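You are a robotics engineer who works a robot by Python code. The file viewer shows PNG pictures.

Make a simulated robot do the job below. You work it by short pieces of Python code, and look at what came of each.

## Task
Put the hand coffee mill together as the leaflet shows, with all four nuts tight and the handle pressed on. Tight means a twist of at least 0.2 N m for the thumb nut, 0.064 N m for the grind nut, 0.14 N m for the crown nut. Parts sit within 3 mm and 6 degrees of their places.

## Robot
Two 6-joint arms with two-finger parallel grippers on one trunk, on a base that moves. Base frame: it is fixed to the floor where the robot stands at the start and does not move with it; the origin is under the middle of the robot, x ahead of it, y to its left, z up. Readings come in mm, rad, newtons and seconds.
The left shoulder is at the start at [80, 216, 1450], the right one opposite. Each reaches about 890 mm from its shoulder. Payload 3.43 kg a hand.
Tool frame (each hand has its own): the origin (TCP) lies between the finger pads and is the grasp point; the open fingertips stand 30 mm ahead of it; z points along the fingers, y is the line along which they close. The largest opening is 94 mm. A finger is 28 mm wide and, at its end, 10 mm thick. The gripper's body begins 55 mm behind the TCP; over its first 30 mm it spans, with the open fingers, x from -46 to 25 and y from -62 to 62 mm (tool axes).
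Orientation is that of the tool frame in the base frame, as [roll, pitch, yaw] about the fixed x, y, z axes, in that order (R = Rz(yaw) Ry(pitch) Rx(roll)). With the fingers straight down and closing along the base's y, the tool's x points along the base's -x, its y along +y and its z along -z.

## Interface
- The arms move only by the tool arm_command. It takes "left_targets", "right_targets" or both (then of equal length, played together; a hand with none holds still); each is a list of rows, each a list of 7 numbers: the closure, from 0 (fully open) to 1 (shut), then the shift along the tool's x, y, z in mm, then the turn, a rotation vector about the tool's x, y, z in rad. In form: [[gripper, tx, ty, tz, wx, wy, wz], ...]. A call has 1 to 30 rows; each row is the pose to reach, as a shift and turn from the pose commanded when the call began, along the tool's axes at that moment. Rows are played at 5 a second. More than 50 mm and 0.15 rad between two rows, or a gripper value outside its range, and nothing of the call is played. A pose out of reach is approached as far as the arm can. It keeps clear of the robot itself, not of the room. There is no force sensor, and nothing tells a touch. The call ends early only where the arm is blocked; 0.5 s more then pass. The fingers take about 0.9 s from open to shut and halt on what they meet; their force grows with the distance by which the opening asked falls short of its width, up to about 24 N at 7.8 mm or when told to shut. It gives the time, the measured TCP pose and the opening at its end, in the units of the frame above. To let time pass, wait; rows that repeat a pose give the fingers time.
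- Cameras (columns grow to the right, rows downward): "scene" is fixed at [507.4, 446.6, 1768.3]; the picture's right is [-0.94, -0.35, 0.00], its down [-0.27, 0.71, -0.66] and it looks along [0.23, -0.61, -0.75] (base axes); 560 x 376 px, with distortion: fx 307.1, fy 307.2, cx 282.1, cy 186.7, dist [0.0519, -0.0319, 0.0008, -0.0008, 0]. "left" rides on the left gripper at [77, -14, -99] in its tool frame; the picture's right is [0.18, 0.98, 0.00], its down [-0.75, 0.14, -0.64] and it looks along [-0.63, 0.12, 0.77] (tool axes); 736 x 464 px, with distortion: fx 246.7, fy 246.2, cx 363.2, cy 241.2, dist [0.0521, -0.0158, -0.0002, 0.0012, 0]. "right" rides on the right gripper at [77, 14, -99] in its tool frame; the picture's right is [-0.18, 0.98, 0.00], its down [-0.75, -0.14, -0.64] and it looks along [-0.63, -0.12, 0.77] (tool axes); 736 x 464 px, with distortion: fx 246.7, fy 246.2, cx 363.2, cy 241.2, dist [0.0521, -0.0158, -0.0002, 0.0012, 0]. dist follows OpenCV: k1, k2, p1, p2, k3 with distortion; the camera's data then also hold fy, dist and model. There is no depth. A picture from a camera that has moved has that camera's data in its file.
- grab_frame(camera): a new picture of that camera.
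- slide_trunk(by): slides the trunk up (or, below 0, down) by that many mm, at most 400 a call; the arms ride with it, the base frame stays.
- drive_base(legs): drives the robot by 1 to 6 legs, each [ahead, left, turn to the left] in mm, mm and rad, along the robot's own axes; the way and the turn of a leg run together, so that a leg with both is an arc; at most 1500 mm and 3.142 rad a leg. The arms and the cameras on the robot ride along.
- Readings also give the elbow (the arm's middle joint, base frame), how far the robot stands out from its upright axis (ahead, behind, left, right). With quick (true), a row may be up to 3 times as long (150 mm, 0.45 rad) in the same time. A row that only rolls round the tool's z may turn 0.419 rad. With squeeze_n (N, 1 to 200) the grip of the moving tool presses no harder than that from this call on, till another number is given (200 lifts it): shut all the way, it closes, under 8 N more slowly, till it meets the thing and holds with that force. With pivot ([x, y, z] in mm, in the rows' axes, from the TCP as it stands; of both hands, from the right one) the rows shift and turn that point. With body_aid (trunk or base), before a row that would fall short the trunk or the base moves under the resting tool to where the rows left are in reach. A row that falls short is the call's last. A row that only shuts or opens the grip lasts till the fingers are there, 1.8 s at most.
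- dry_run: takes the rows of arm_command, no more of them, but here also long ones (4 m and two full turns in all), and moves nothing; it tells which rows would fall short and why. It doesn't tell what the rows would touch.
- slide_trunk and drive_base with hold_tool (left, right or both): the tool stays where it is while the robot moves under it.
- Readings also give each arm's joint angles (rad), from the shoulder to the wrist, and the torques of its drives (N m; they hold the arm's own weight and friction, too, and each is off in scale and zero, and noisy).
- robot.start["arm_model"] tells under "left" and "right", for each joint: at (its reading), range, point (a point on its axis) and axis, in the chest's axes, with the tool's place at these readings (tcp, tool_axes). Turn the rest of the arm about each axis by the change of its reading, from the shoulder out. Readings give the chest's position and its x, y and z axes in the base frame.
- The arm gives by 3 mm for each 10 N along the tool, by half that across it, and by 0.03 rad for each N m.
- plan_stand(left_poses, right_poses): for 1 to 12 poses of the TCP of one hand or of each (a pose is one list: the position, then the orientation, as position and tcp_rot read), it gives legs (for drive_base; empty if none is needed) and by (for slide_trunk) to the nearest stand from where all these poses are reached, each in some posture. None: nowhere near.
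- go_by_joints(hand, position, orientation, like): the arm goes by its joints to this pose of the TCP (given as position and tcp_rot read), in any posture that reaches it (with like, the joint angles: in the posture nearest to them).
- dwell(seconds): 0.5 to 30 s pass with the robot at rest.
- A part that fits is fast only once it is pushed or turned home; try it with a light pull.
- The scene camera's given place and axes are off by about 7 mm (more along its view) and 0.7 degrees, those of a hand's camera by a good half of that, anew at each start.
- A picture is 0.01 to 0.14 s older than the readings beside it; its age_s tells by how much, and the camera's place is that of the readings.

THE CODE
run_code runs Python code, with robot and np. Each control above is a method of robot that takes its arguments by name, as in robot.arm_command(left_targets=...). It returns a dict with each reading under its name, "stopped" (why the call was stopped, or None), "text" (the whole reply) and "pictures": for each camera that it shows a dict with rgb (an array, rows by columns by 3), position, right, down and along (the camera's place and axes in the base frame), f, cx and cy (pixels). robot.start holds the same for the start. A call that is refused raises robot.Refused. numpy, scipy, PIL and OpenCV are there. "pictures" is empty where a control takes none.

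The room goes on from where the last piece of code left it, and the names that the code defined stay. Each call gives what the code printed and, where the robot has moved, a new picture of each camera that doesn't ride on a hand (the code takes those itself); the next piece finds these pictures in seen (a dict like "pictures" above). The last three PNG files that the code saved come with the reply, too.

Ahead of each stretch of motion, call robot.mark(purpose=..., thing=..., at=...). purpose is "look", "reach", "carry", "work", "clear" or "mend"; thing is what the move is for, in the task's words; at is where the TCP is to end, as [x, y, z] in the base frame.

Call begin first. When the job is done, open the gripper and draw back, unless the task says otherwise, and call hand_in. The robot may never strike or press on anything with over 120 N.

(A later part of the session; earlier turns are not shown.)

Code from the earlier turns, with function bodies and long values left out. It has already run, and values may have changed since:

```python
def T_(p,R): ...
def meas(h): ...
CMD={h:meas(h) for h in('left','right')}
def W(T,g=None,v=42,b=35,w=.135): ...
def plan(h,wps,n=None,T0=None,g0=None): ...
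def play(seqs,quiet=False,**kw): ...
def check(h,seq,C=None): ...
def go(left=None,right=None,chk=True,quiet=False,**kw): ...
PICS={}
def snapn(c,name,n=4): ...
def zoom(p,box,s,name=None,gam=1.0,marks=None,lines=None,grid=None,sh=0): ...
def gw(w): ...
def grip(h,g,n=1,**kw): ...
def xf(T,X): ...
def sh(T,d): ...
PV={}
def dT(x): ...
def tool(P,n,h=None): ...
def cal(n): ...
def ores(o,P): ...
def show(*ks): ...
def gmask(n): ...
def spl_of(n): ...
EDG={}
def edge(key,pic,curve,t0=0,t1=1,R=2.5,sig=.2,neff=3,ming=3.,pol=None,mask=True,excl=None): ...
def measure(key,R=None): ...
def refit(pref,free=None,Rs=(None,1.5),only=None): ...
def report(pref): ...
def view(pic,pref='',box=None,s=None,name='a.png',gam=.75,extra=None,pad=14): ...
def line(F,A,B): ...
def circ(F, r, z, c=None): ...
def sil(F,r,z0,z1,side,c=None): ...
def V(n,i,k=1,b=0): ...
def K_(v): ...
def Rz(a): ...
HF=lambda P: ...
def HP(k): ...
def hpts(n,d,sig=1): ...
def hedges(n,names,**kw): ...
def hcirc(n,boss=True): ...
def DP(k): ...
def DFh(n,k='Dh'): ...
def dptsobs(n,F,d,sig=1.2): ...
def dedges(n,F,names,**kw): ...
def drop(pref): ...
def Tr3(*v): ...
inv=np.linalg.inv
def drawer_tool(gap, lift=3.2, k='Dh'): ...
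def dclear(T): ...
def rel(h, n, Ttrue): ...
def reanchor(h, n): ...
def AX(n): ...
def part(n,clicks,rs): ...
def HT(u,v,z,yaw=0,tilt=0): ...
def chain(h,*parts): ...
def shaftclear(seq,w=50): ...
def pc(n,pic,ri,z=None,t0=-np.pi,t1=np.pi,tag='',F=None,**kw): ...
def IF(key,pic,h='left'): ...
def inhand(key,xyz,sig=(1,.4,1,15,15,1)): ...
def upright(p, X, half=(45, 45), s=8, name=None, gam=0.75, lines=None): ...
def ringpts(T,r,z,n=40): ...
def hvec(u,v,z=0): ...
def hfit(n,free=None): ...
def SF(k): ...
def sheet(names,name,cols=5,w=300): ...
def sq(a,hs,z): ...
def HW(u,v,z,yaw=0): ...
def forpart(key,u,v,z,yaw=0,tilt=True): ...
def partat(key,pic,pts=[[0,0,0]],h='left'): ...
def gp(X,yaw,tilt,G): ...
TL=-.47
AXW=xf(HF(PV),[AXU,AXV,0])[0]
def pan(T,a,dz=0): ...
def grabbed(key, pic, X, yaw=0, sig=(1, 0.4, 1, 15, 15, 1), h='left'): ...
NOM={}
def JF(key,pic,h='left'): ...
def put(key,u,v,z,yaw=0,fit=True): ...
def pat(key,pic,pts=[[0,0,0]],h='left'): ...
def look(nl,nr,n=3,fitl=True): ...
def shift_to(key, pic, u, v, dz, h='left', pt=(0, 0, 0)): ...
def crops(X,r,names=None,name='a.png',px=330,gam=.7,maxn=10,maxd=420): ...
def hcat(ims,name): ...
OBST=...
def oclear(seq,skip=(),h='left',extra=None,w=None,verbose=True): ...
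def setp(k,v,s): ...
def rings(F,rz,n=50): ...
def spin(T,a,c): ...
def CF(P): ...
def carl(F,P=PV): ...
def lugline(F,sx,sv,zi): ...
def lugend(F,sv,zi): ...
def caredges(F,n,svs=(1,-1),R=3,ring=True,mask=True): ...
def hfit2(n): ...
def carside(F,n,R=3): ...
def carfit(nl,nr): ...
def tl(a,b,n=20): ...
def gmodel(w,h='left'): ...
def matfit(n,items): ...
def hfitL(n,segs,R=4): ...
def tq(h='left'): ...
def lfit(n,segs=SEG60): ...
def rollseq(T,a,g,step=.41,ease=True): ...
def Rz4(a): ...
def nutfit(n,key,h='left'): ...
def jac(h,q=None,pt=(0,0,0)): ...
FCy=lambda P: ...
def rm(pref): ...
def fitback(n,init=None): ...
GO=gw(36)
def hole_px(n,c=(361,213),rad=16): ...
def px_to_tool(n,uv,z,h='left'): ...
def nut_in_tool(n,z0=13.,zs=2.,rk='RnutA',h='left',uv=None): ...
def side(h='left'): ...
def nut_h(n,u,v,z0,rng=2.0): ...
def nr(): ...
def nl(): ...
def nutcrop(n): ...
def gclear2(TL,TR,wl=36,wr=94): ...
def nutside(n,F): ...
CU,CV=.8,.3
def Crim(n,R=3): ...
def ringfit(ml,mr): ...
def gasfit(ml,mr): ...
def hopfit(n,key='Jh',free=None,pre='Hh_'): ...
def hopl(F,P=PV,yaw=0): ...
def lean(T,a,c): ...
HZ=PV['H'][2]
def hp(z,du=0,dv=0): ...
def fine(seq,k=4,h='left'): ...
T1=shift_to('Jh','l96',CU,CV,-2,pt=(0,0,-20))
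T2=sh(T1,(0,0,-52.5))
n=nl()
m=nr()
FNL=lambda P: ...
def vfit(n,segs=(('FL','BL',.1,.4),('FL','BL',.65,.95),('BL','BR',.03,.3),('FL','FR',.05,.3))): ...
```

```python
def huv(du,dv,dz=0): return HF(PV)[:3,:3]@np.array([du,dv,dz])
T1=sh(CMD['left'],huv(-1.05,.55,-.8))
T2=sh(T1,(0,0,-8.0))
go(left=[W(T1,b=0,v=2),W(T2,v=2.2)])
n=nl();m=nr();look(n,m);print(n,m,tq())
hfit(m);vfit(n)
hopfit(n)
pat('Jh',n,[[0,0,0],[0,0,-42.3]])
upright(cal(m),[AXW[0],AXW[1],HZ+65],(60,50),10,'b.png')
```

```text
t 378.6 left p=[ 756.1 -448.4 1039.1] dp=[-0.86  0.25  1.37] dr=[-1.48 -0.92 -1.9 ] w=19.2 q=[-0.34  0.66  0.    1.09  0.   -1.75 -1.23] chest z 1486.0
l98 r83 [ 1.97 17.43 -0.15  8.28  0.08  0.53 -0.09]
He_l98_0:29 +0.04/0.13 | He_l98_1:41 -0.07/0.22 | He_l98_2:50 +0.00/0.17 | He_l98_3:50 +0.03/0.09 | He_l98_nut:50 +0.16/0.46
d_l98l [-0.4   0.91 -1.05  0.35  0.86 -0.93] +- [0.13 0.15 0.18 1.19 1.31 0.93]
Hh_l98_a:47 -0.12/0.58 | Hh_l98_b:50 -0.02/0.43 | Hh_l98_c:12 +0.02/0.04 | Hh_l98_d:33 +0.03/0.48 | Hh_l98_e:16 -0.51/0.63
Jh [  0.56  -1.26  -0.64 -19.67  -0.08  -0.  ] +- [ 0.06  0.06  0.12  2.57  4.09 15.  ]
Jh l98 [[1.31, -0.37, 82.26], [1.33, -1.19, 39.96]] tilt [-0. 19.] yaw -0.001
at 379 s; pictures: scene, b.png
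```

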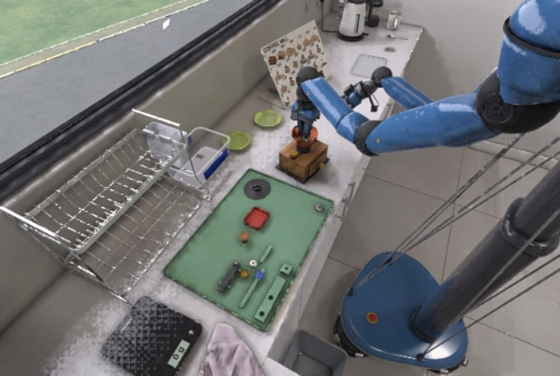

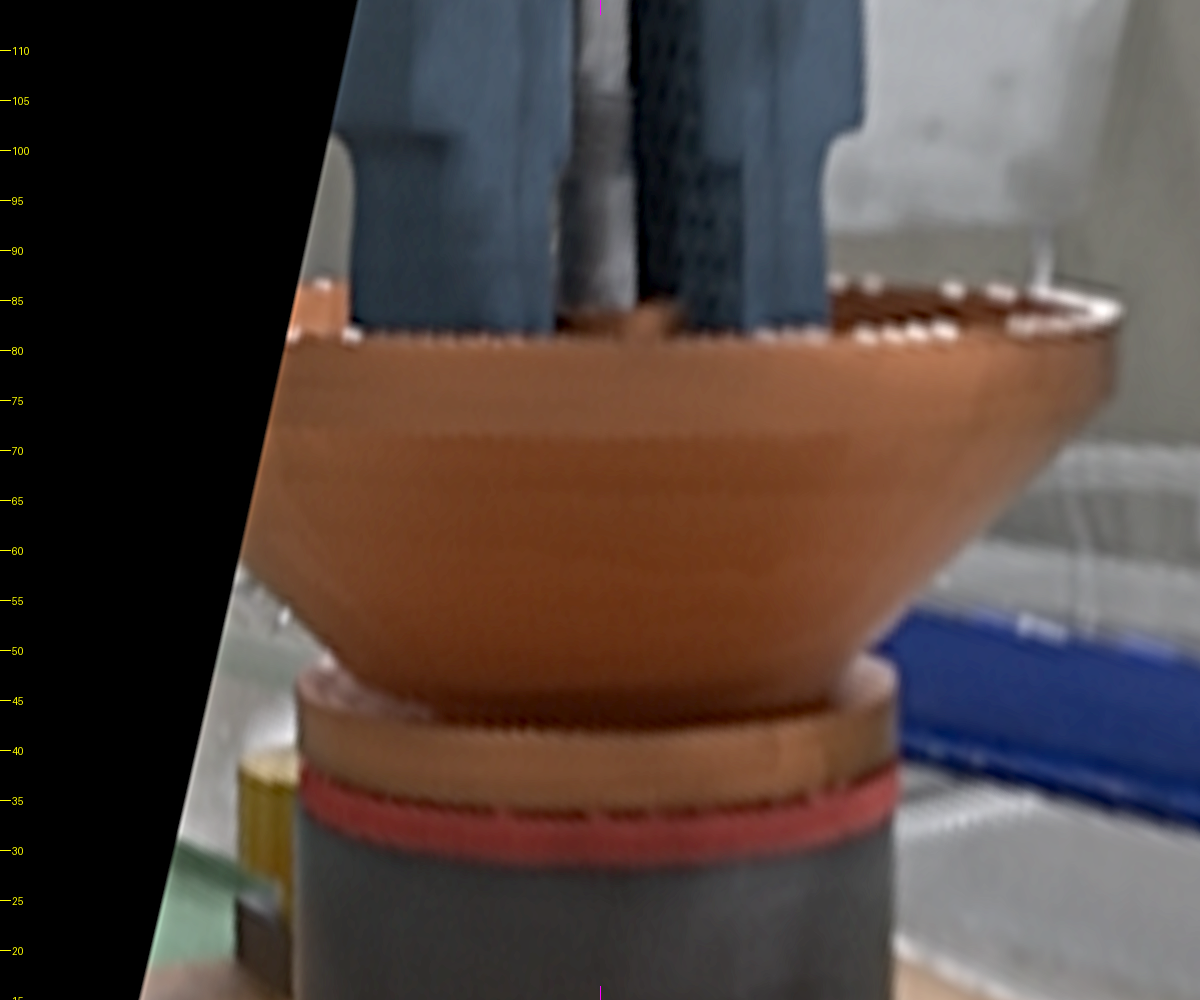

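```python
crops((759.9,49.5,864),22,px=300,name='a.png')
print(PV['Pwhite'],PV['Rwhite'],PV['Pblue'],PV['Rblue'],PV['Pcrown'] if 'Pcrown' in PV else None)
OBST['mhop']=(AXW[0],AXW[1],53,HZ+84)
GWb=(-7,0,22.5);YW=-1.69
Tp=gp(PV['Pwhite'],YW,TL,GWb)
T1=sh(CMD['left'],(0,0,30));T2=sh(CMD['left'],huv(0,60,45))
wps=[W(T1,b=12,v=25),W(T2,b=30),W(sh(Tp,(0,-30,110)),b=50),W(sh(Tp,(0,0,24)),v=30)]
seq=chain('left',(GO,1),wps)
oclear(fine(seq),skip=('mhop',));oclear(fine(seq)[14:]);print(check('left',seq));oclear([(Tp,GO)],skip=('white',))
```

```text
[759.88  49.54 873.1 ] [10.1   4.07] [727.53  74.5  861.91] [13.04  4.12] [770.58  90.39 875.3 ]
72 rows {'shaft': (13.8, 9), 'white': (15.0, 71), 'pin': (19.8, 71)}
58 rows {'white': (15.0, 57), 'pin': (19.8, 57)}
(np.float64(1.2661282636678337e-10), 6, array([ 0.44,  0.25,  0.  ,  1.31, -0.46, -1.46, -1.76]))
1 rows {'crown': (10.7, 0), 'pin': (13.7, 0)}
at 379 s; pictures: a.png
```

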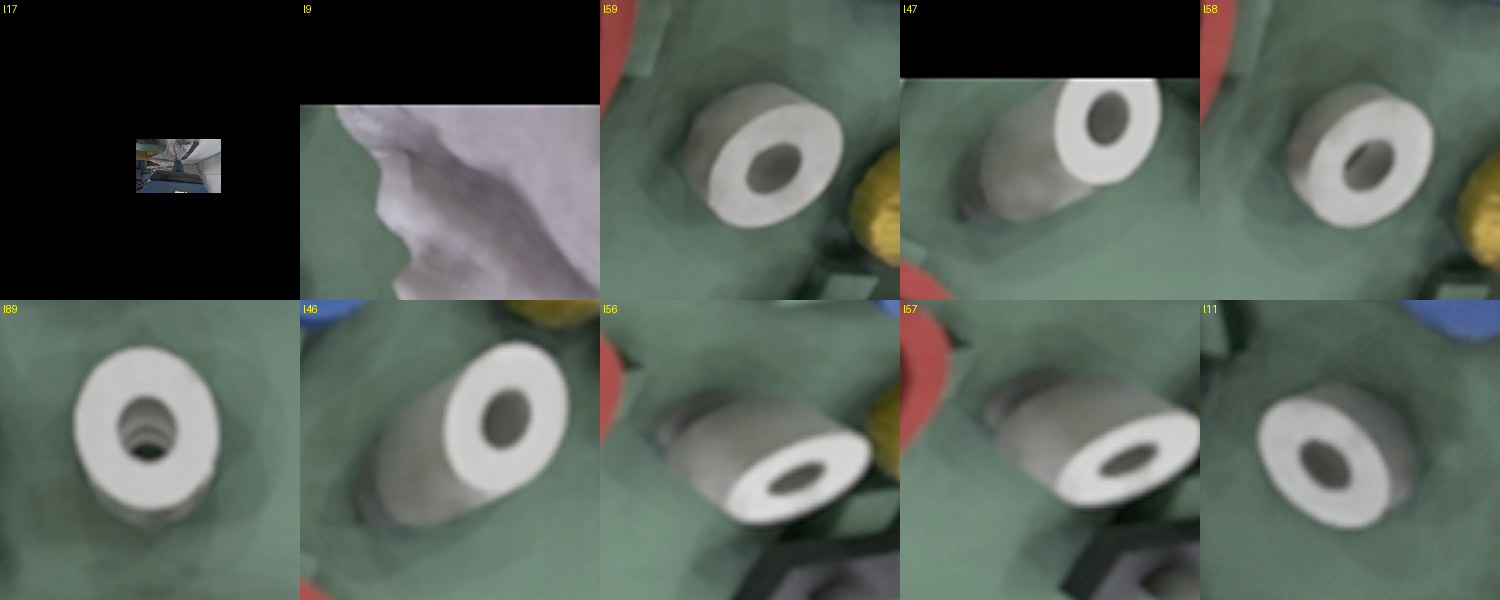

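```python
robot.mark(purpose='clear',thing='hopper',at=[float(x) for x in T2[:3,3]])
grip('left',GO)
robot.mark(purpose='reach',thing='white bush',at=[float(x) for x in Tp[:3,3]])
go(left=wps)
n=nl();m=nr();look(n,m);print(n,m)
hfit(m)
upright(cal(m),[AXW[0],AXW[1],HZ+85],(60,55),9,'b.png',lines=rings(lambda P:HW(CU,CV,0),((52.4,83.7),)))
view(n,'none',box=(240,60,500,300),extra=rings(AX('Pwhite'),((10.1,0),(4.1,0),(10.1,-13),(7,-20.8)))+rings(AX('Pblue'),((13,0),(4.1,0))),name='a.png')
```

```text
t 379.3 left p=[ 755.8 -448.2 1037.3] dp=[-1.16  0.45 -0.43] dr=[ 0.41 -1.58 -1.91] w=36.4 q=[-0.34  0.66  0.    1.09  0.   -1.75 -1.23] chest z 1486.1
t 383.2 left p=[761.3  45.7 915.1] dp=[ 1.89  0.08 -5.23] dr=[-5.24 -1.7  -2.76] w=36.4 q=[ 0.44  0.24  0.    1.31 -0.46 -1.45 -1.76] chest z 1486.1
l99 r84
at 383 s; pictures: scene, b.png, a.png
```

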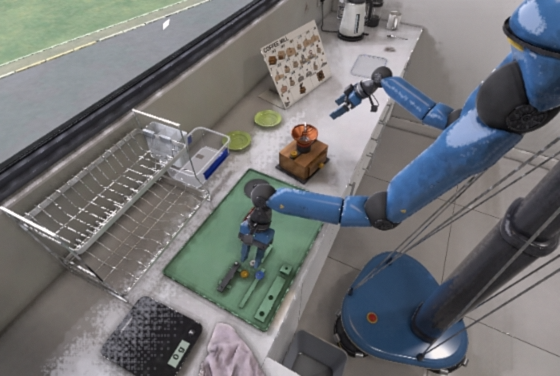

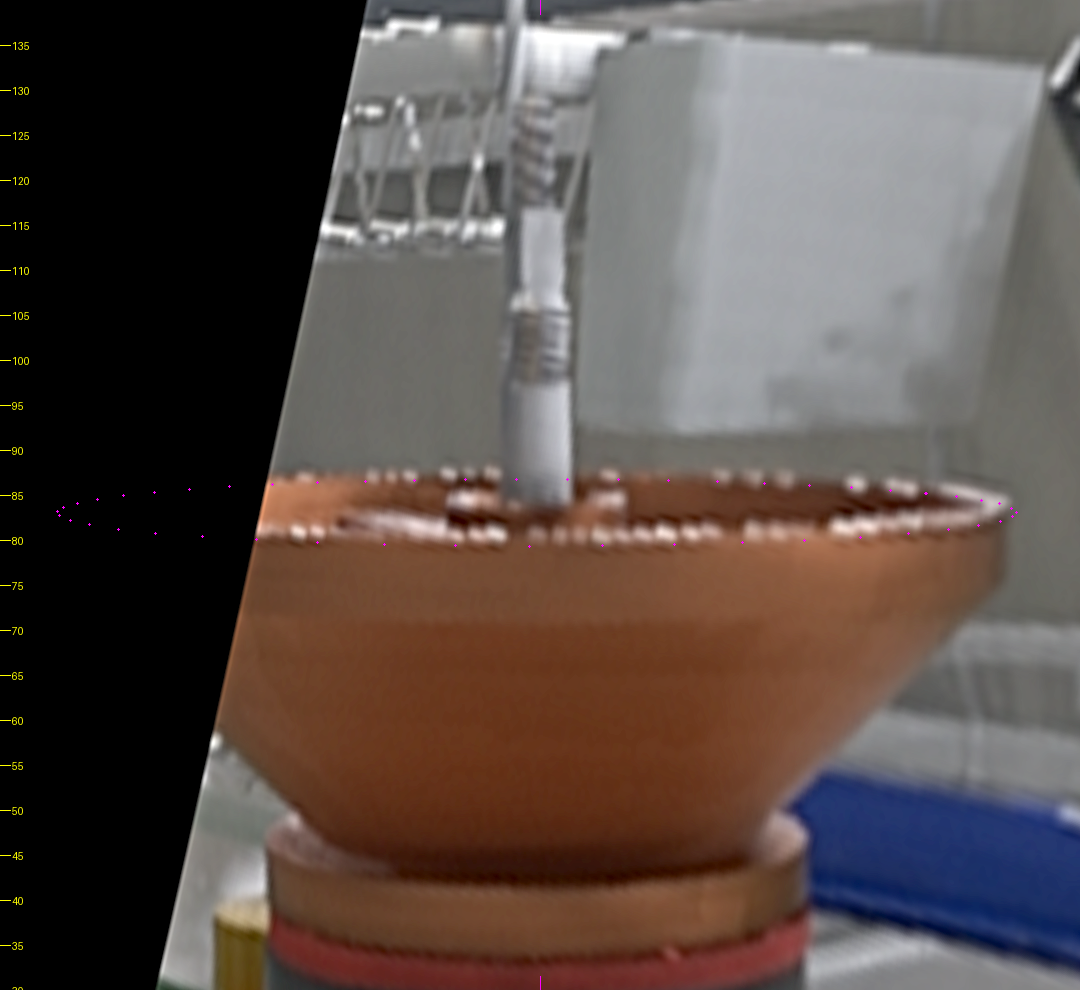

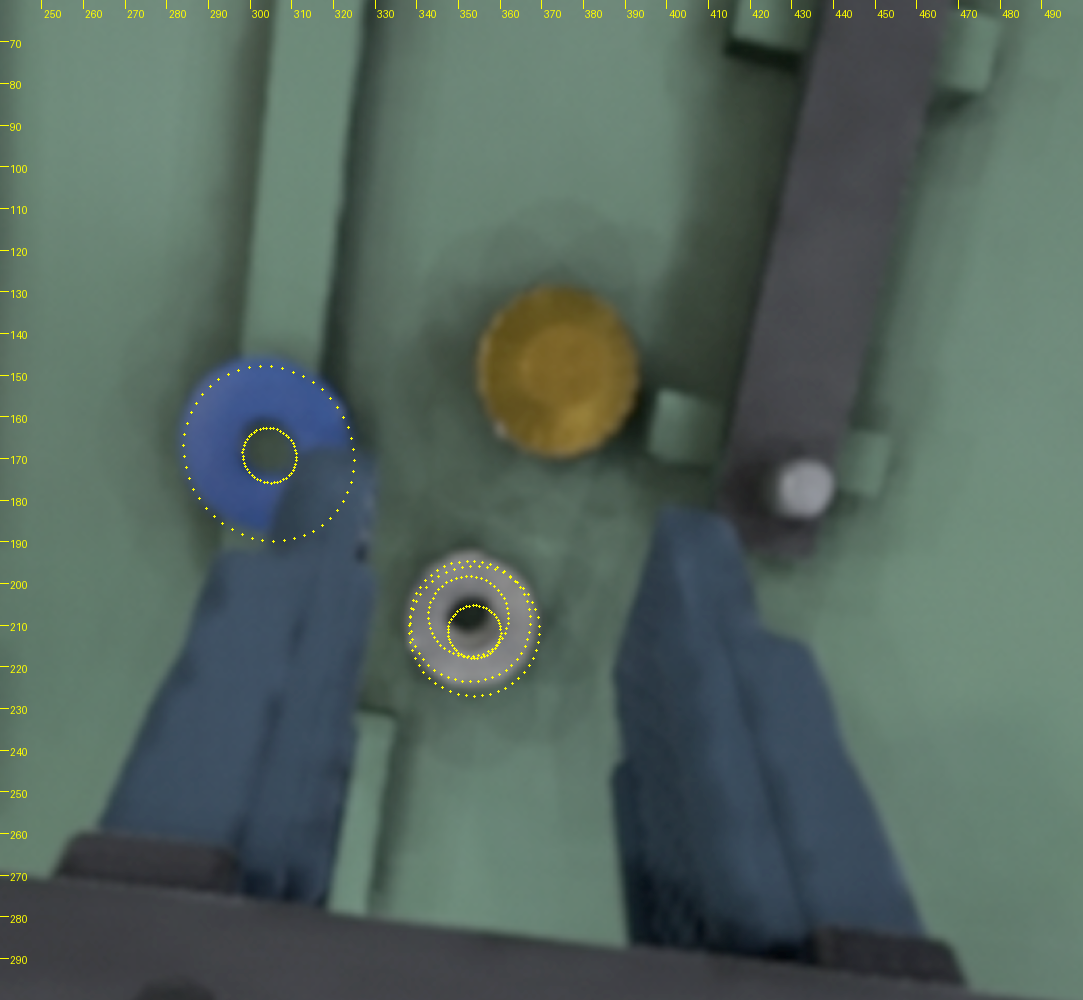

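```python
n='l99'
for k,(nm,ri,t0,t1) in enumerate((('white',0,-np.pi,np.pi),('white',1,-np.pi,np.pi))): pc(nm,n,ri,t0=t0,t1=t1,R=3.5,mask=False)
pc('blue',n,0,t0=-.5,t1=3,R=3.5,mask=False)
refit(('C_white_l99','C_blue_l99'),free=['d_l99l'],Rs=(None,2,1.5));show('d_l99l');report('C_white_l99');report('C_blue_l99')
print(xf(inv(tool(PV,n)),PV['Pwhite']), tool(PV,n)[:3,3], meas('left')[:3,3],CMD['left'][:3,3])
view(n,'C_',box=(270,110,470,250),extra=rings(AX('Pcrown'),((12,-8),(6,0))),name='a.png')
```

```text
d_l99l [-0.89  0.61 -0.94 -0.16 -0.2   0.13] +- [0.17 0.09 0.27 1.43 1.47 1.4 ]
C_white_l99_0:50 +0.02/0.45 | C_white_l99_1:24 -0.18/0.51
C_blue_l99_0:38 +0.10/0.22
[[-15.45  -2.43  39.2 ]] [761.81  45.51 915.07] [761.3  45.7 915.1] [759.41  45.62 920.33]
at 383 s; pictures: a.png
```

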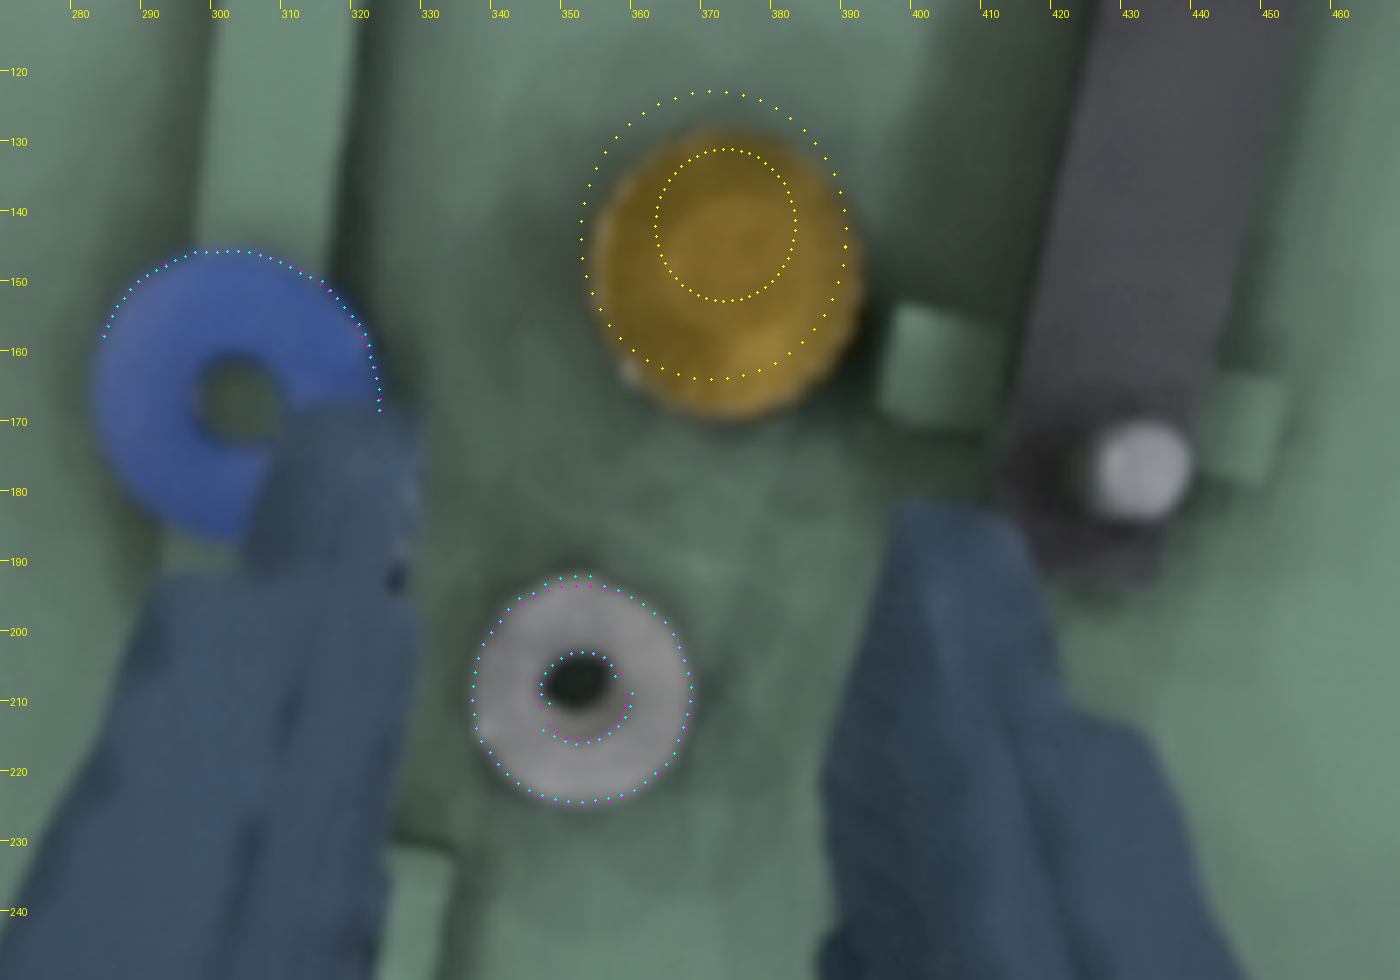

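```python
T=sh(gp(PV['Pwhite'],YW,TL,(-7,.3,22.5)),(-1.6,.2,1.))
go(left=[W(T,g=gw(30),v=12)])
n=nl();snapn('left',n,3);tool(PV,n);print(n)
for k,(nm,ri,t0,t1) in enumerate((('white',0,-np.pi,np.pi),('white',1,-np.pi,np.pi))): pc(nm,n,ri,t0=t0,t1=t1,R=3.5,mask=False)
pc('blue',n,0,t0=-.5,t1=3,R=3.5,mask=False)
refit(('C_white_'+n,'C_blue_'+n),free=['d_'+n+'l'],Rs=(None,2,1.5));show('d_'+n+'l');report('C_white_'+n)
print(xf(inv(tool(PV,n)),PV['Pwhite']))
view(n,'C_',box=(270,110,470,250),name='a.png')
```

```text
t 384.1 left p=[759.   46.4 893.1] dp=[ 1.48  0.55 -4.23] dr=[-5.03  0.07 -1.86] w=30.4 q=[ 0.44  0.25  0.    1.23 -0.46 -1.39 -1.73] chest z 1486.1
l100
d_l100l [-1.33  0.95 -1.01 -0.38 -0.06  0.38] +- [0.14 0.07 0.22 1.42 1.48 1.37]
C_white_l100_0:46 +0.03/0.60 | C_white_l100_1:29 -0.20/0.52
[[-5.5  -0.47 19.25]]
at 384 s; pictures: scene, a.png
```

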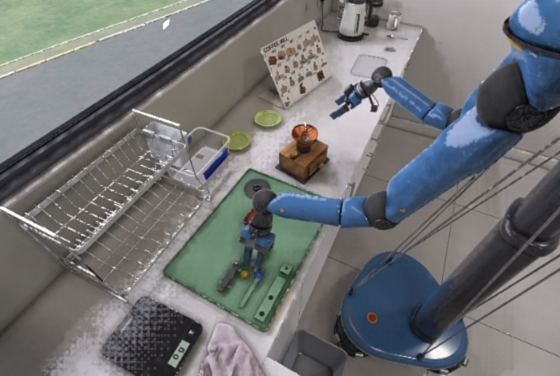

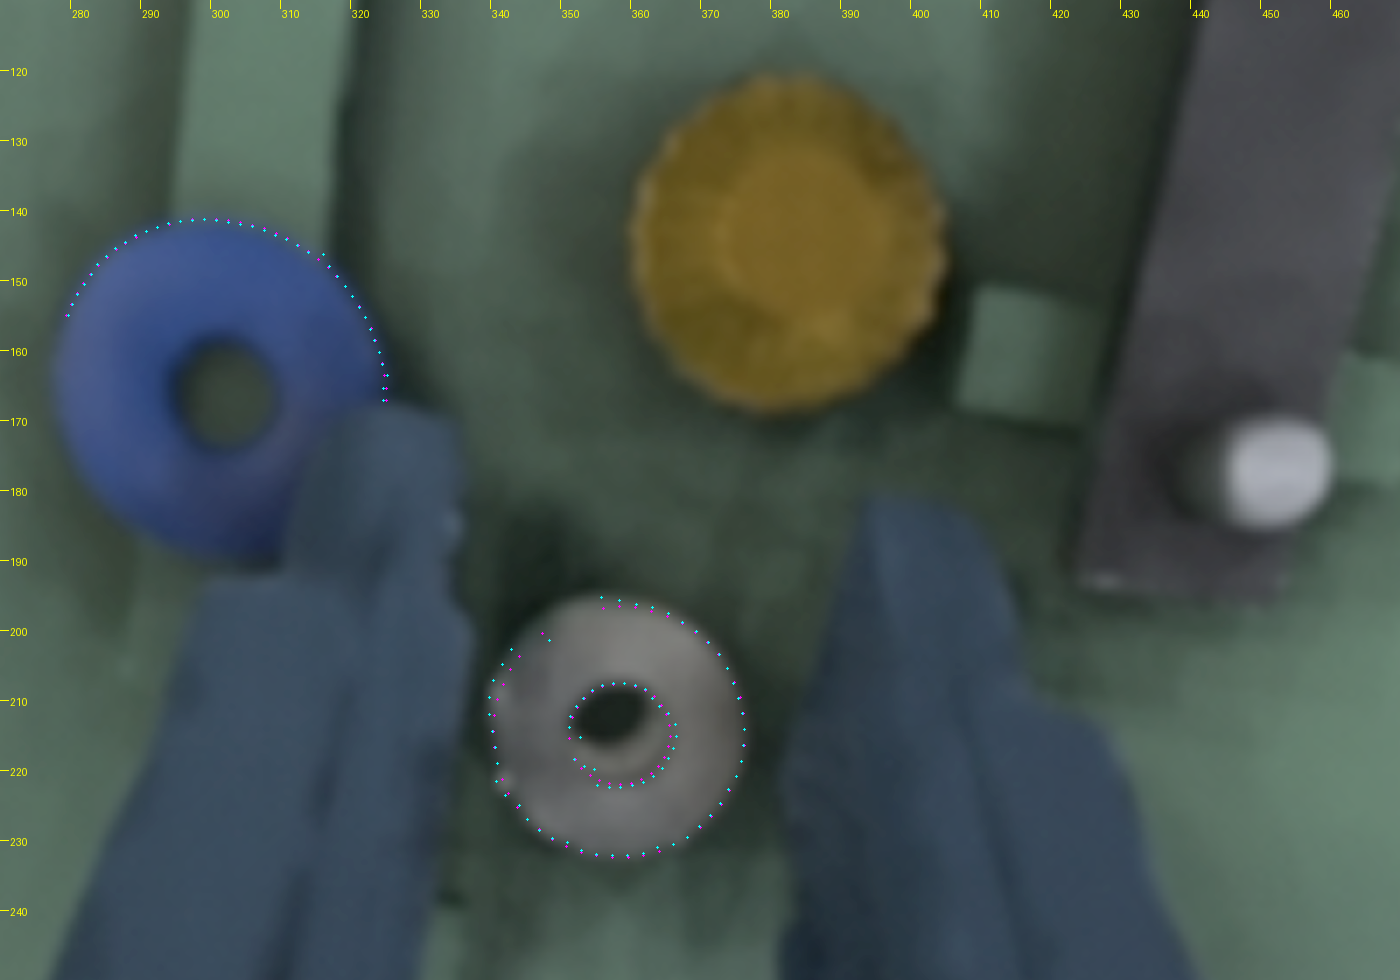

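```python
T=sh(CMD['left']@Tr3(0,-.6,0),(0,0,2.5))
play({'left':[(T,gw(26)),(T,gw(22))]},quiet=True)
grip('left',1.)
n=nl();snapn('left',n,4);tool(PV,n);print(n)
pc('blue',n,0,t0=-.5,t1=3,R=3.5,mask=False)
refit(('C_blue_'+n,),free=['d_'+n+'l'],Rs=(None,2,1.5));show('d_'+n+'l')
grabbed('Jw',n,PV['Pwhite'],sig=(1.5,1,1,25,25,1))
def wfit(n,key='Jw',rk='Rwhite',free=None,R=3):
    F=JF(key,n)
    edge(f'{key}_{n}_h',n,circ(F,V(rk,1),K_(0)),-np.pi,np.pi,R=R,mask=False,neff=6,ming=1.)
    edge(f'{key}_{n}_o',n,circ(F,V(rk,0),K_(0)),1.9,4.4,R=R,mask=False,neff=5,ming=1.5)
    edge(f'{key}_{n}_n',n,circ(F,V(rk,0),K_(0)),-1.2,1.2,R=R,mask=False,neff=2,ming=1.5)
    refit(f'{key}_{n}',free=free or [key],only=lambda k:k.startswith(f'{key}_{n}'),Rs=(None,2,1.5));report(f'{key}_{n}');show(key);print((NOM[key]@dT(PV[key]))[:3,3])
wfit(n)
view(n,'Jw_',box=(310,160,410,260),extra=rings(JF('Jw',n),((4.1,-20.8),(10.1,-13))),name='a.png')
```

```text
t 386.2 left p=[757.3  46.2 895.2] dp=[ 0.38  0.28 -4.63] dr=[-5.03  0.08 -3.86] w=18.0 q=[ 0.44  0.25  0.    1.24 -0.46 -1.39 -1.74] chest z 1486.1
l101
d_l101l [-0.73  1.51  0.31 -0.49 -0.24 -0.11] +- [0.21 0.12 0.5  1.49 1.49 1.49]
Jw_l101_h:28 -0.01/0.37 | Jw_l101_o:27 +0.05/0.74 | Jw_l101_n:20 +0.24/0.84
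Jw [-0.62  0.64 -0.31 -3.97  6.97  0.  ] +- [ 0.09  0.14  0.89 23.25 15.9   1.  ]
[-6.02 -0.   21.22]
at 386 s; pictures: scene, a.png
```

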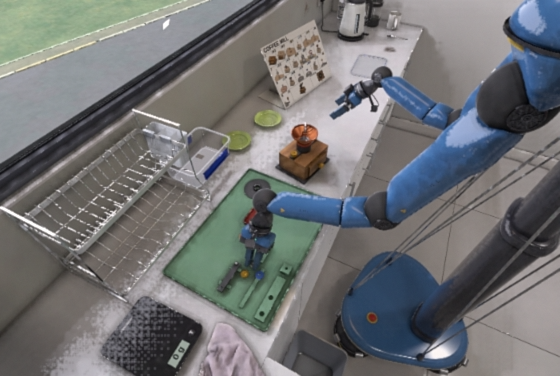

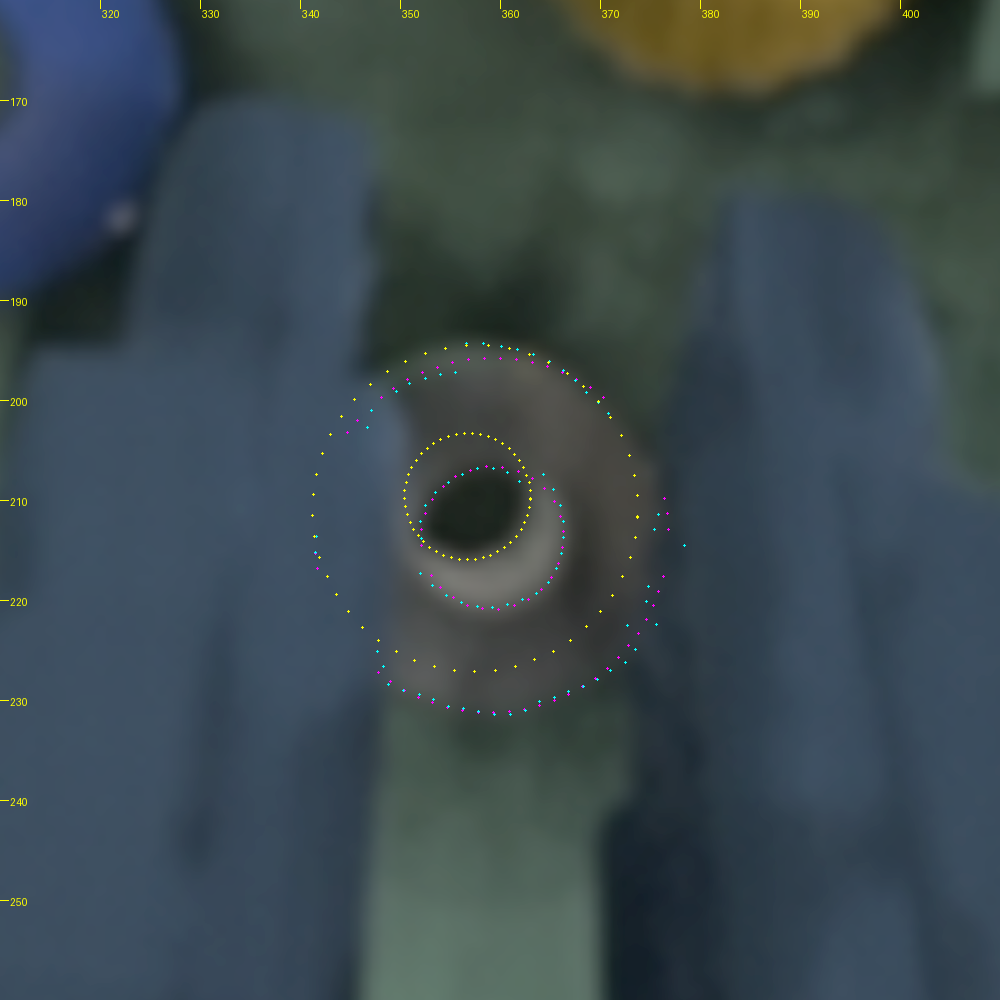

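```python
OBST.pop('white',None)
def wp(z,du=0,dv=0): return put('Jw',CU+du,CV+dv,z,-.633,fit=False)
Dw=NOM['Jw']@dT(PV['Jw']);wm=xf(Dw,np.vstack([[[r*np.cos(t),r*np.sin(t),z] for t in np.linspace(0,6.28,24)] for r,z in ((10,0),(10,-13),(7,-20.8),(3,-20.8))]))
wps=[W(sh(CMD['left'],(0,0,60)),b=40,v=35),W(wp(172,-5,75),b=45),W(wp(166),b=8,v=30),W(wp(156.5),v=12)]
seq=plan('left',wps);c=oclear(fine(seq),extra=wm,w=18);print(check('left',seq))
if c>4:
    robot.mark(purpose='carry',thing='white bush',at=[float(x) for x in wp(97)[:3,3]])
    go(left=wps)
    n=nl();m=nr();look(n,m);print(n,m);hfit(m)
    view(n,'none',box=(200,20,540,330),extra=rings(JF('Jw',n),((4.1,0),(4.1,-20.8),(10.1,0)))+rings(lambda P:HW(CU,CV,0),((52.4,83.7),(2.5,129.5)))+rings(FNL,((12.5,0),)),name='a.png')
    upright(cal(m),[AXW[0],AXW[1],HZ+135],(35,35),13,'b.png',lines=rings(JF('Jw',m),((10.1,0),(10.1,-13),(7,-20.8))))
```

```text
68 rows {'shaft': (6.2, 67), 'crown': (10.6, 0)}
(np.float64(1.63516389194683e-11), 16, array([-0.51,  0.6 ,  0.  ,  1.36, -0.47, -1.82, -1.96]))
t 390.1 left p=[ 752.6 -450.9 1111.7] dp=[ 0.23  1.99 -1.36] dr=[-3.52 -0.12  1.  ] w=18.0 q=[-0.51  0.59  0.    1.37 -0.47 -1.82 -1.96] chest z 1486.1
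l102 r85
at 390 s; pictures: scene, a.png, b.png
```

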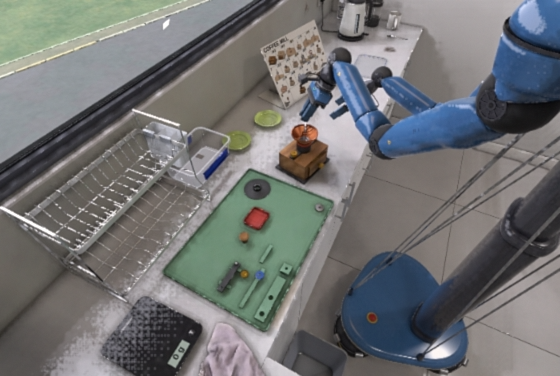

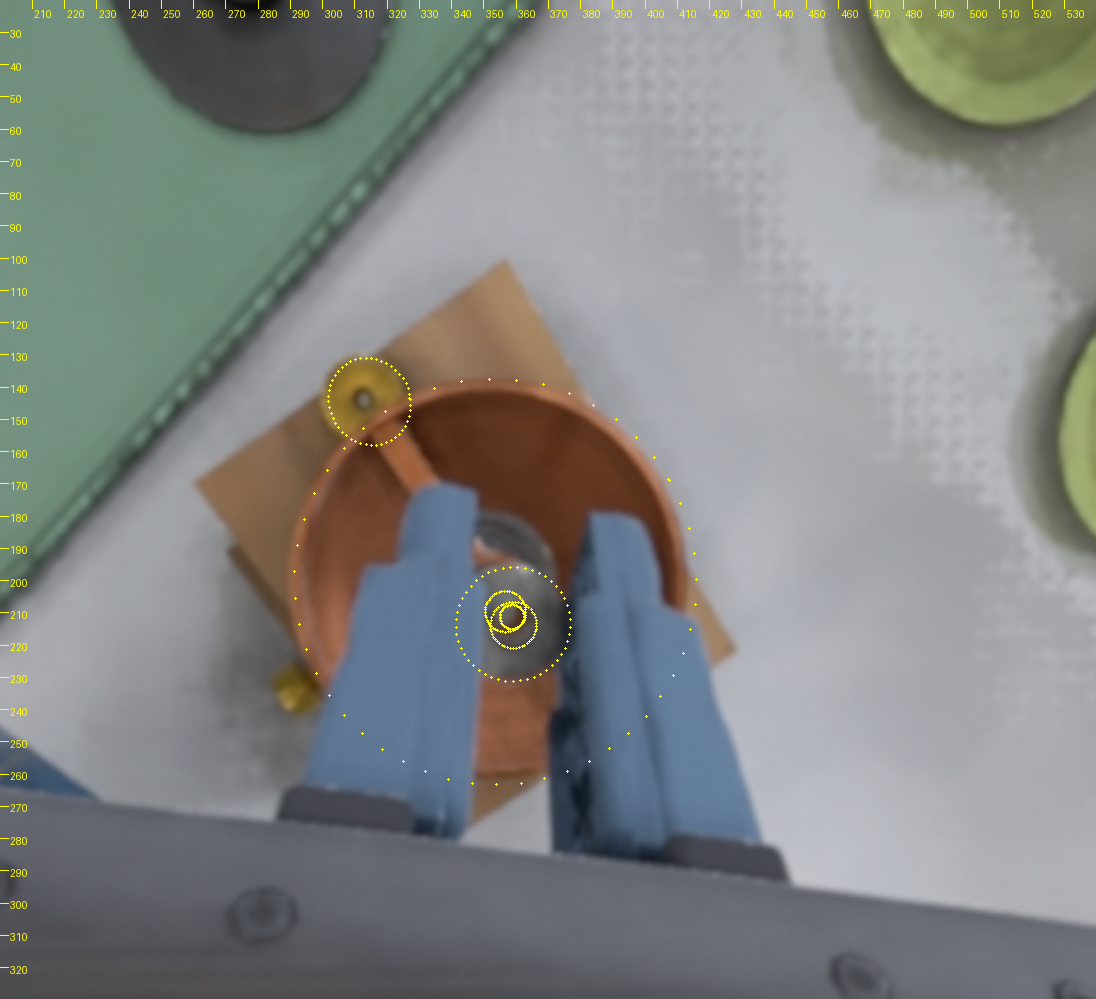

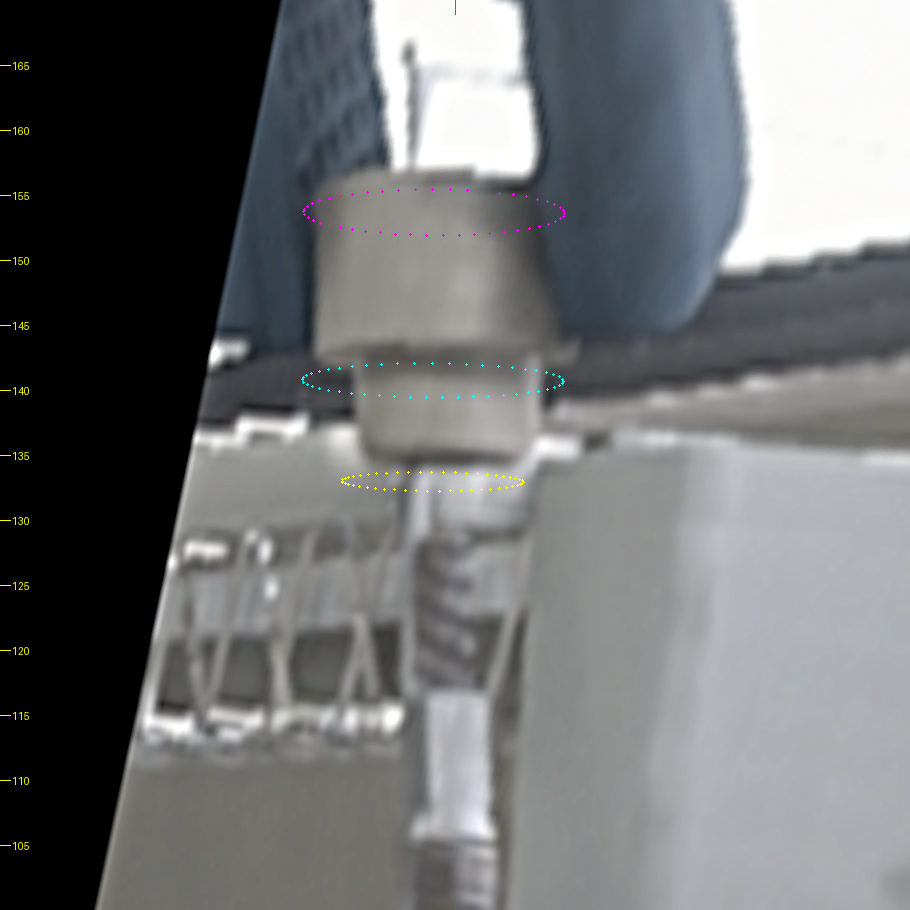

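```python
setp('Hop',[CU,CV,83.7],[.3,.3,.3]);FHp=lambda P:HF(P)@T_(P['Hop'],np.eye(3))
def lfit2(n,segs=(('FL','BL',.03,.33),('FL','BL',.68,.97),('BL','BR',.03,.3),('FL','FR',.03,.2)),rim=((-1.9,1.7),),r=None,F=None):
    for i,(a,b,t0,t1) in enumerate(segs): edge(f'He_{n}_{i}',n,line(HF,HP(a),HP(b)),t0,t1,R=3.5)
    for i,(t0,t1) in enumerate(rim): edge(f'He_{n}_rim{i}',n,circ(F or FHp,r or V('Qhopper',0),K_(0)),t0,t1,R=3,neff=6,mask=False)
    refit('He_'+n+'_',free=['d_'+n+'l'],Rs=(None,2,1.5));report('He_'+n);show('d_'+n+'l')
lfit2('l102',rim=((-1.6,.2),(.8,2.)))
view('l102','He_',box=(250,90,440,280),name='a.png')
wfit('l102');pat('Jw','l102',[[0,0,0],[0,0,-20.8]])
FS=lambda P:HW(CU,CV,0)
view('l102','none',box=(335,188,383,236),extra=rings(JF('Jw','l102'),((4.1,0),(4.1,-20.8)),24)+rings(FS,((2.5,129.5),),12),name='b.png',s=20,gam=.6)
zoom(PICS['l102'],(335,188,383,236),20,'c.png',gam=.8,grid=5,sh=.6)
```

```text
He_l102_0:23 +0.02/0.09 | He_l102_1:23 +0.08/0.14 | He_l102_2:28 -0.07/0.26 | He_l102_3:17 +0.22/0.16 | He_l102_rim0:50 +0.17/0.46 | He_l102_rim1:37 +0.03/0.28
d_l102l [ 0.65  1.78 -1.57 -1.13 -1.69 -0.98] +- [0.16 0.16 0.27 0.92 1.   1.15]
Jw_l102_h:27 -0.20/0.63 | Jw_l102_o:26 +0.01/0.64 | Jw_l102_n:19 -0.46/0.80
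Jw [-1.65  0.87  0.04 -1.4  -1.11 -0.  ] +- [ 0.1   0.13  0.85 21.84 20.18  1.  ]
[-5.77 -1.05 20.95]
Jw l102 [[0.97, 1.89, 155.95], [1.0, 1.77, 135.15]] tilt [-2.  5.] yaw -0.632
at 390 s; pictures: a.png, b.png, c.png
```

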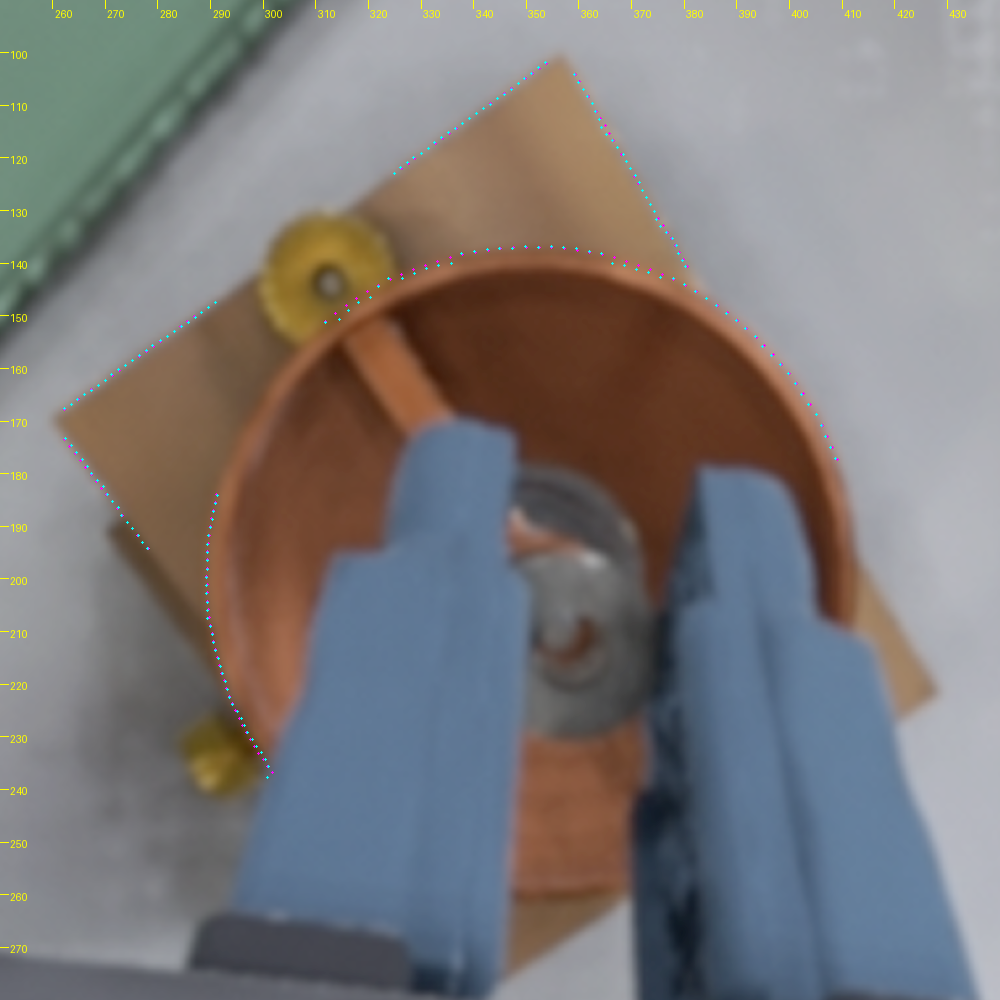

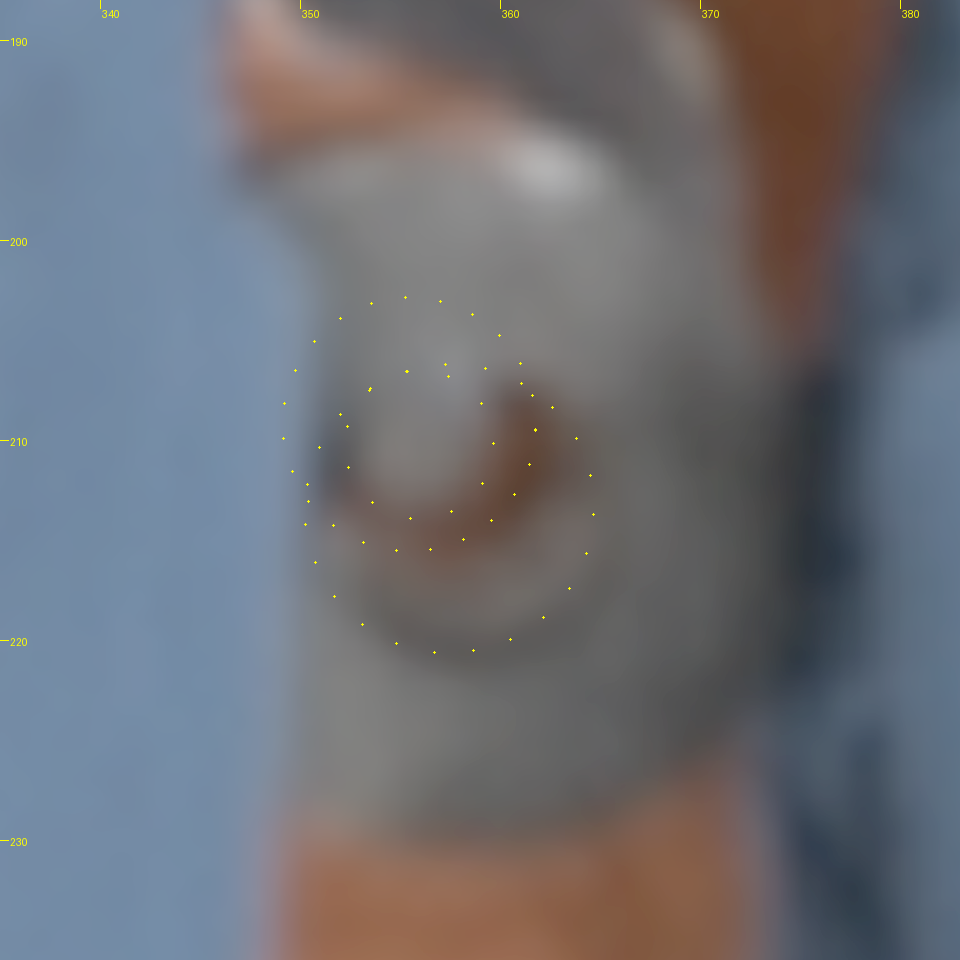

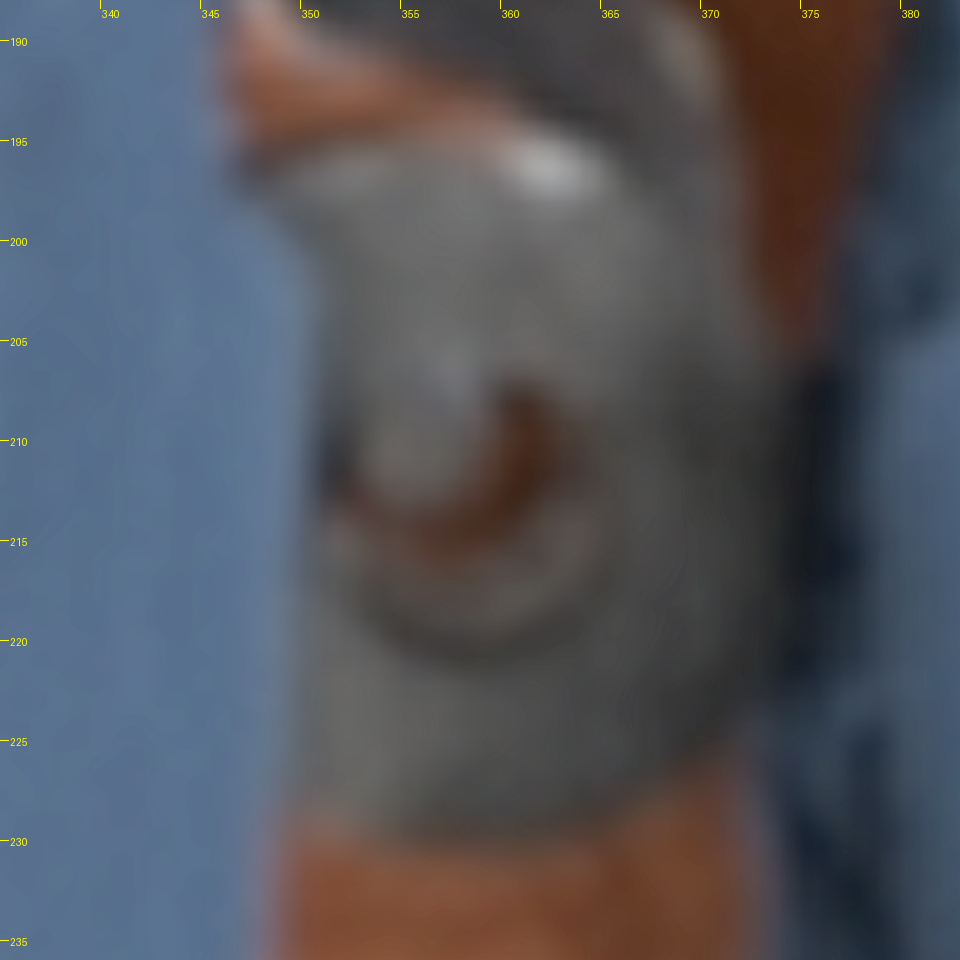

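```python
rm('Jw_l102');PV['Jw']=np.array([-0.75,0.64,-0.31,-4,7,0.])
pat('Jw','l102',[[0,0,0],[0,0,-20.8]])
view('l102','none',box=(335,188,383,236),extra=rings(JF('Jw','l102'),((4.1,0),(4.1,-20.8),(10.1,0)),24)+rings(FS,((2.5,129.5),),12),name='b.png',s=20,gam=.6)
upright(cal('r85'),[AXW[0],AXW[1],HZ+135],(25,30),15,'a.png',lines=rings(JF('Jw','r85'),((10.1,0),(10.1,-13.3),(7,-20.8)))+rings(FS,((2.5,129.5),(4,106))))
```

```text
Jw l102 [[1.56, 1.17, 155.6], [1.42, 1.11, 134.8]] tilt [6. 3.] yaw -0.632
at 390 s; pictures: b.png, a.png
```

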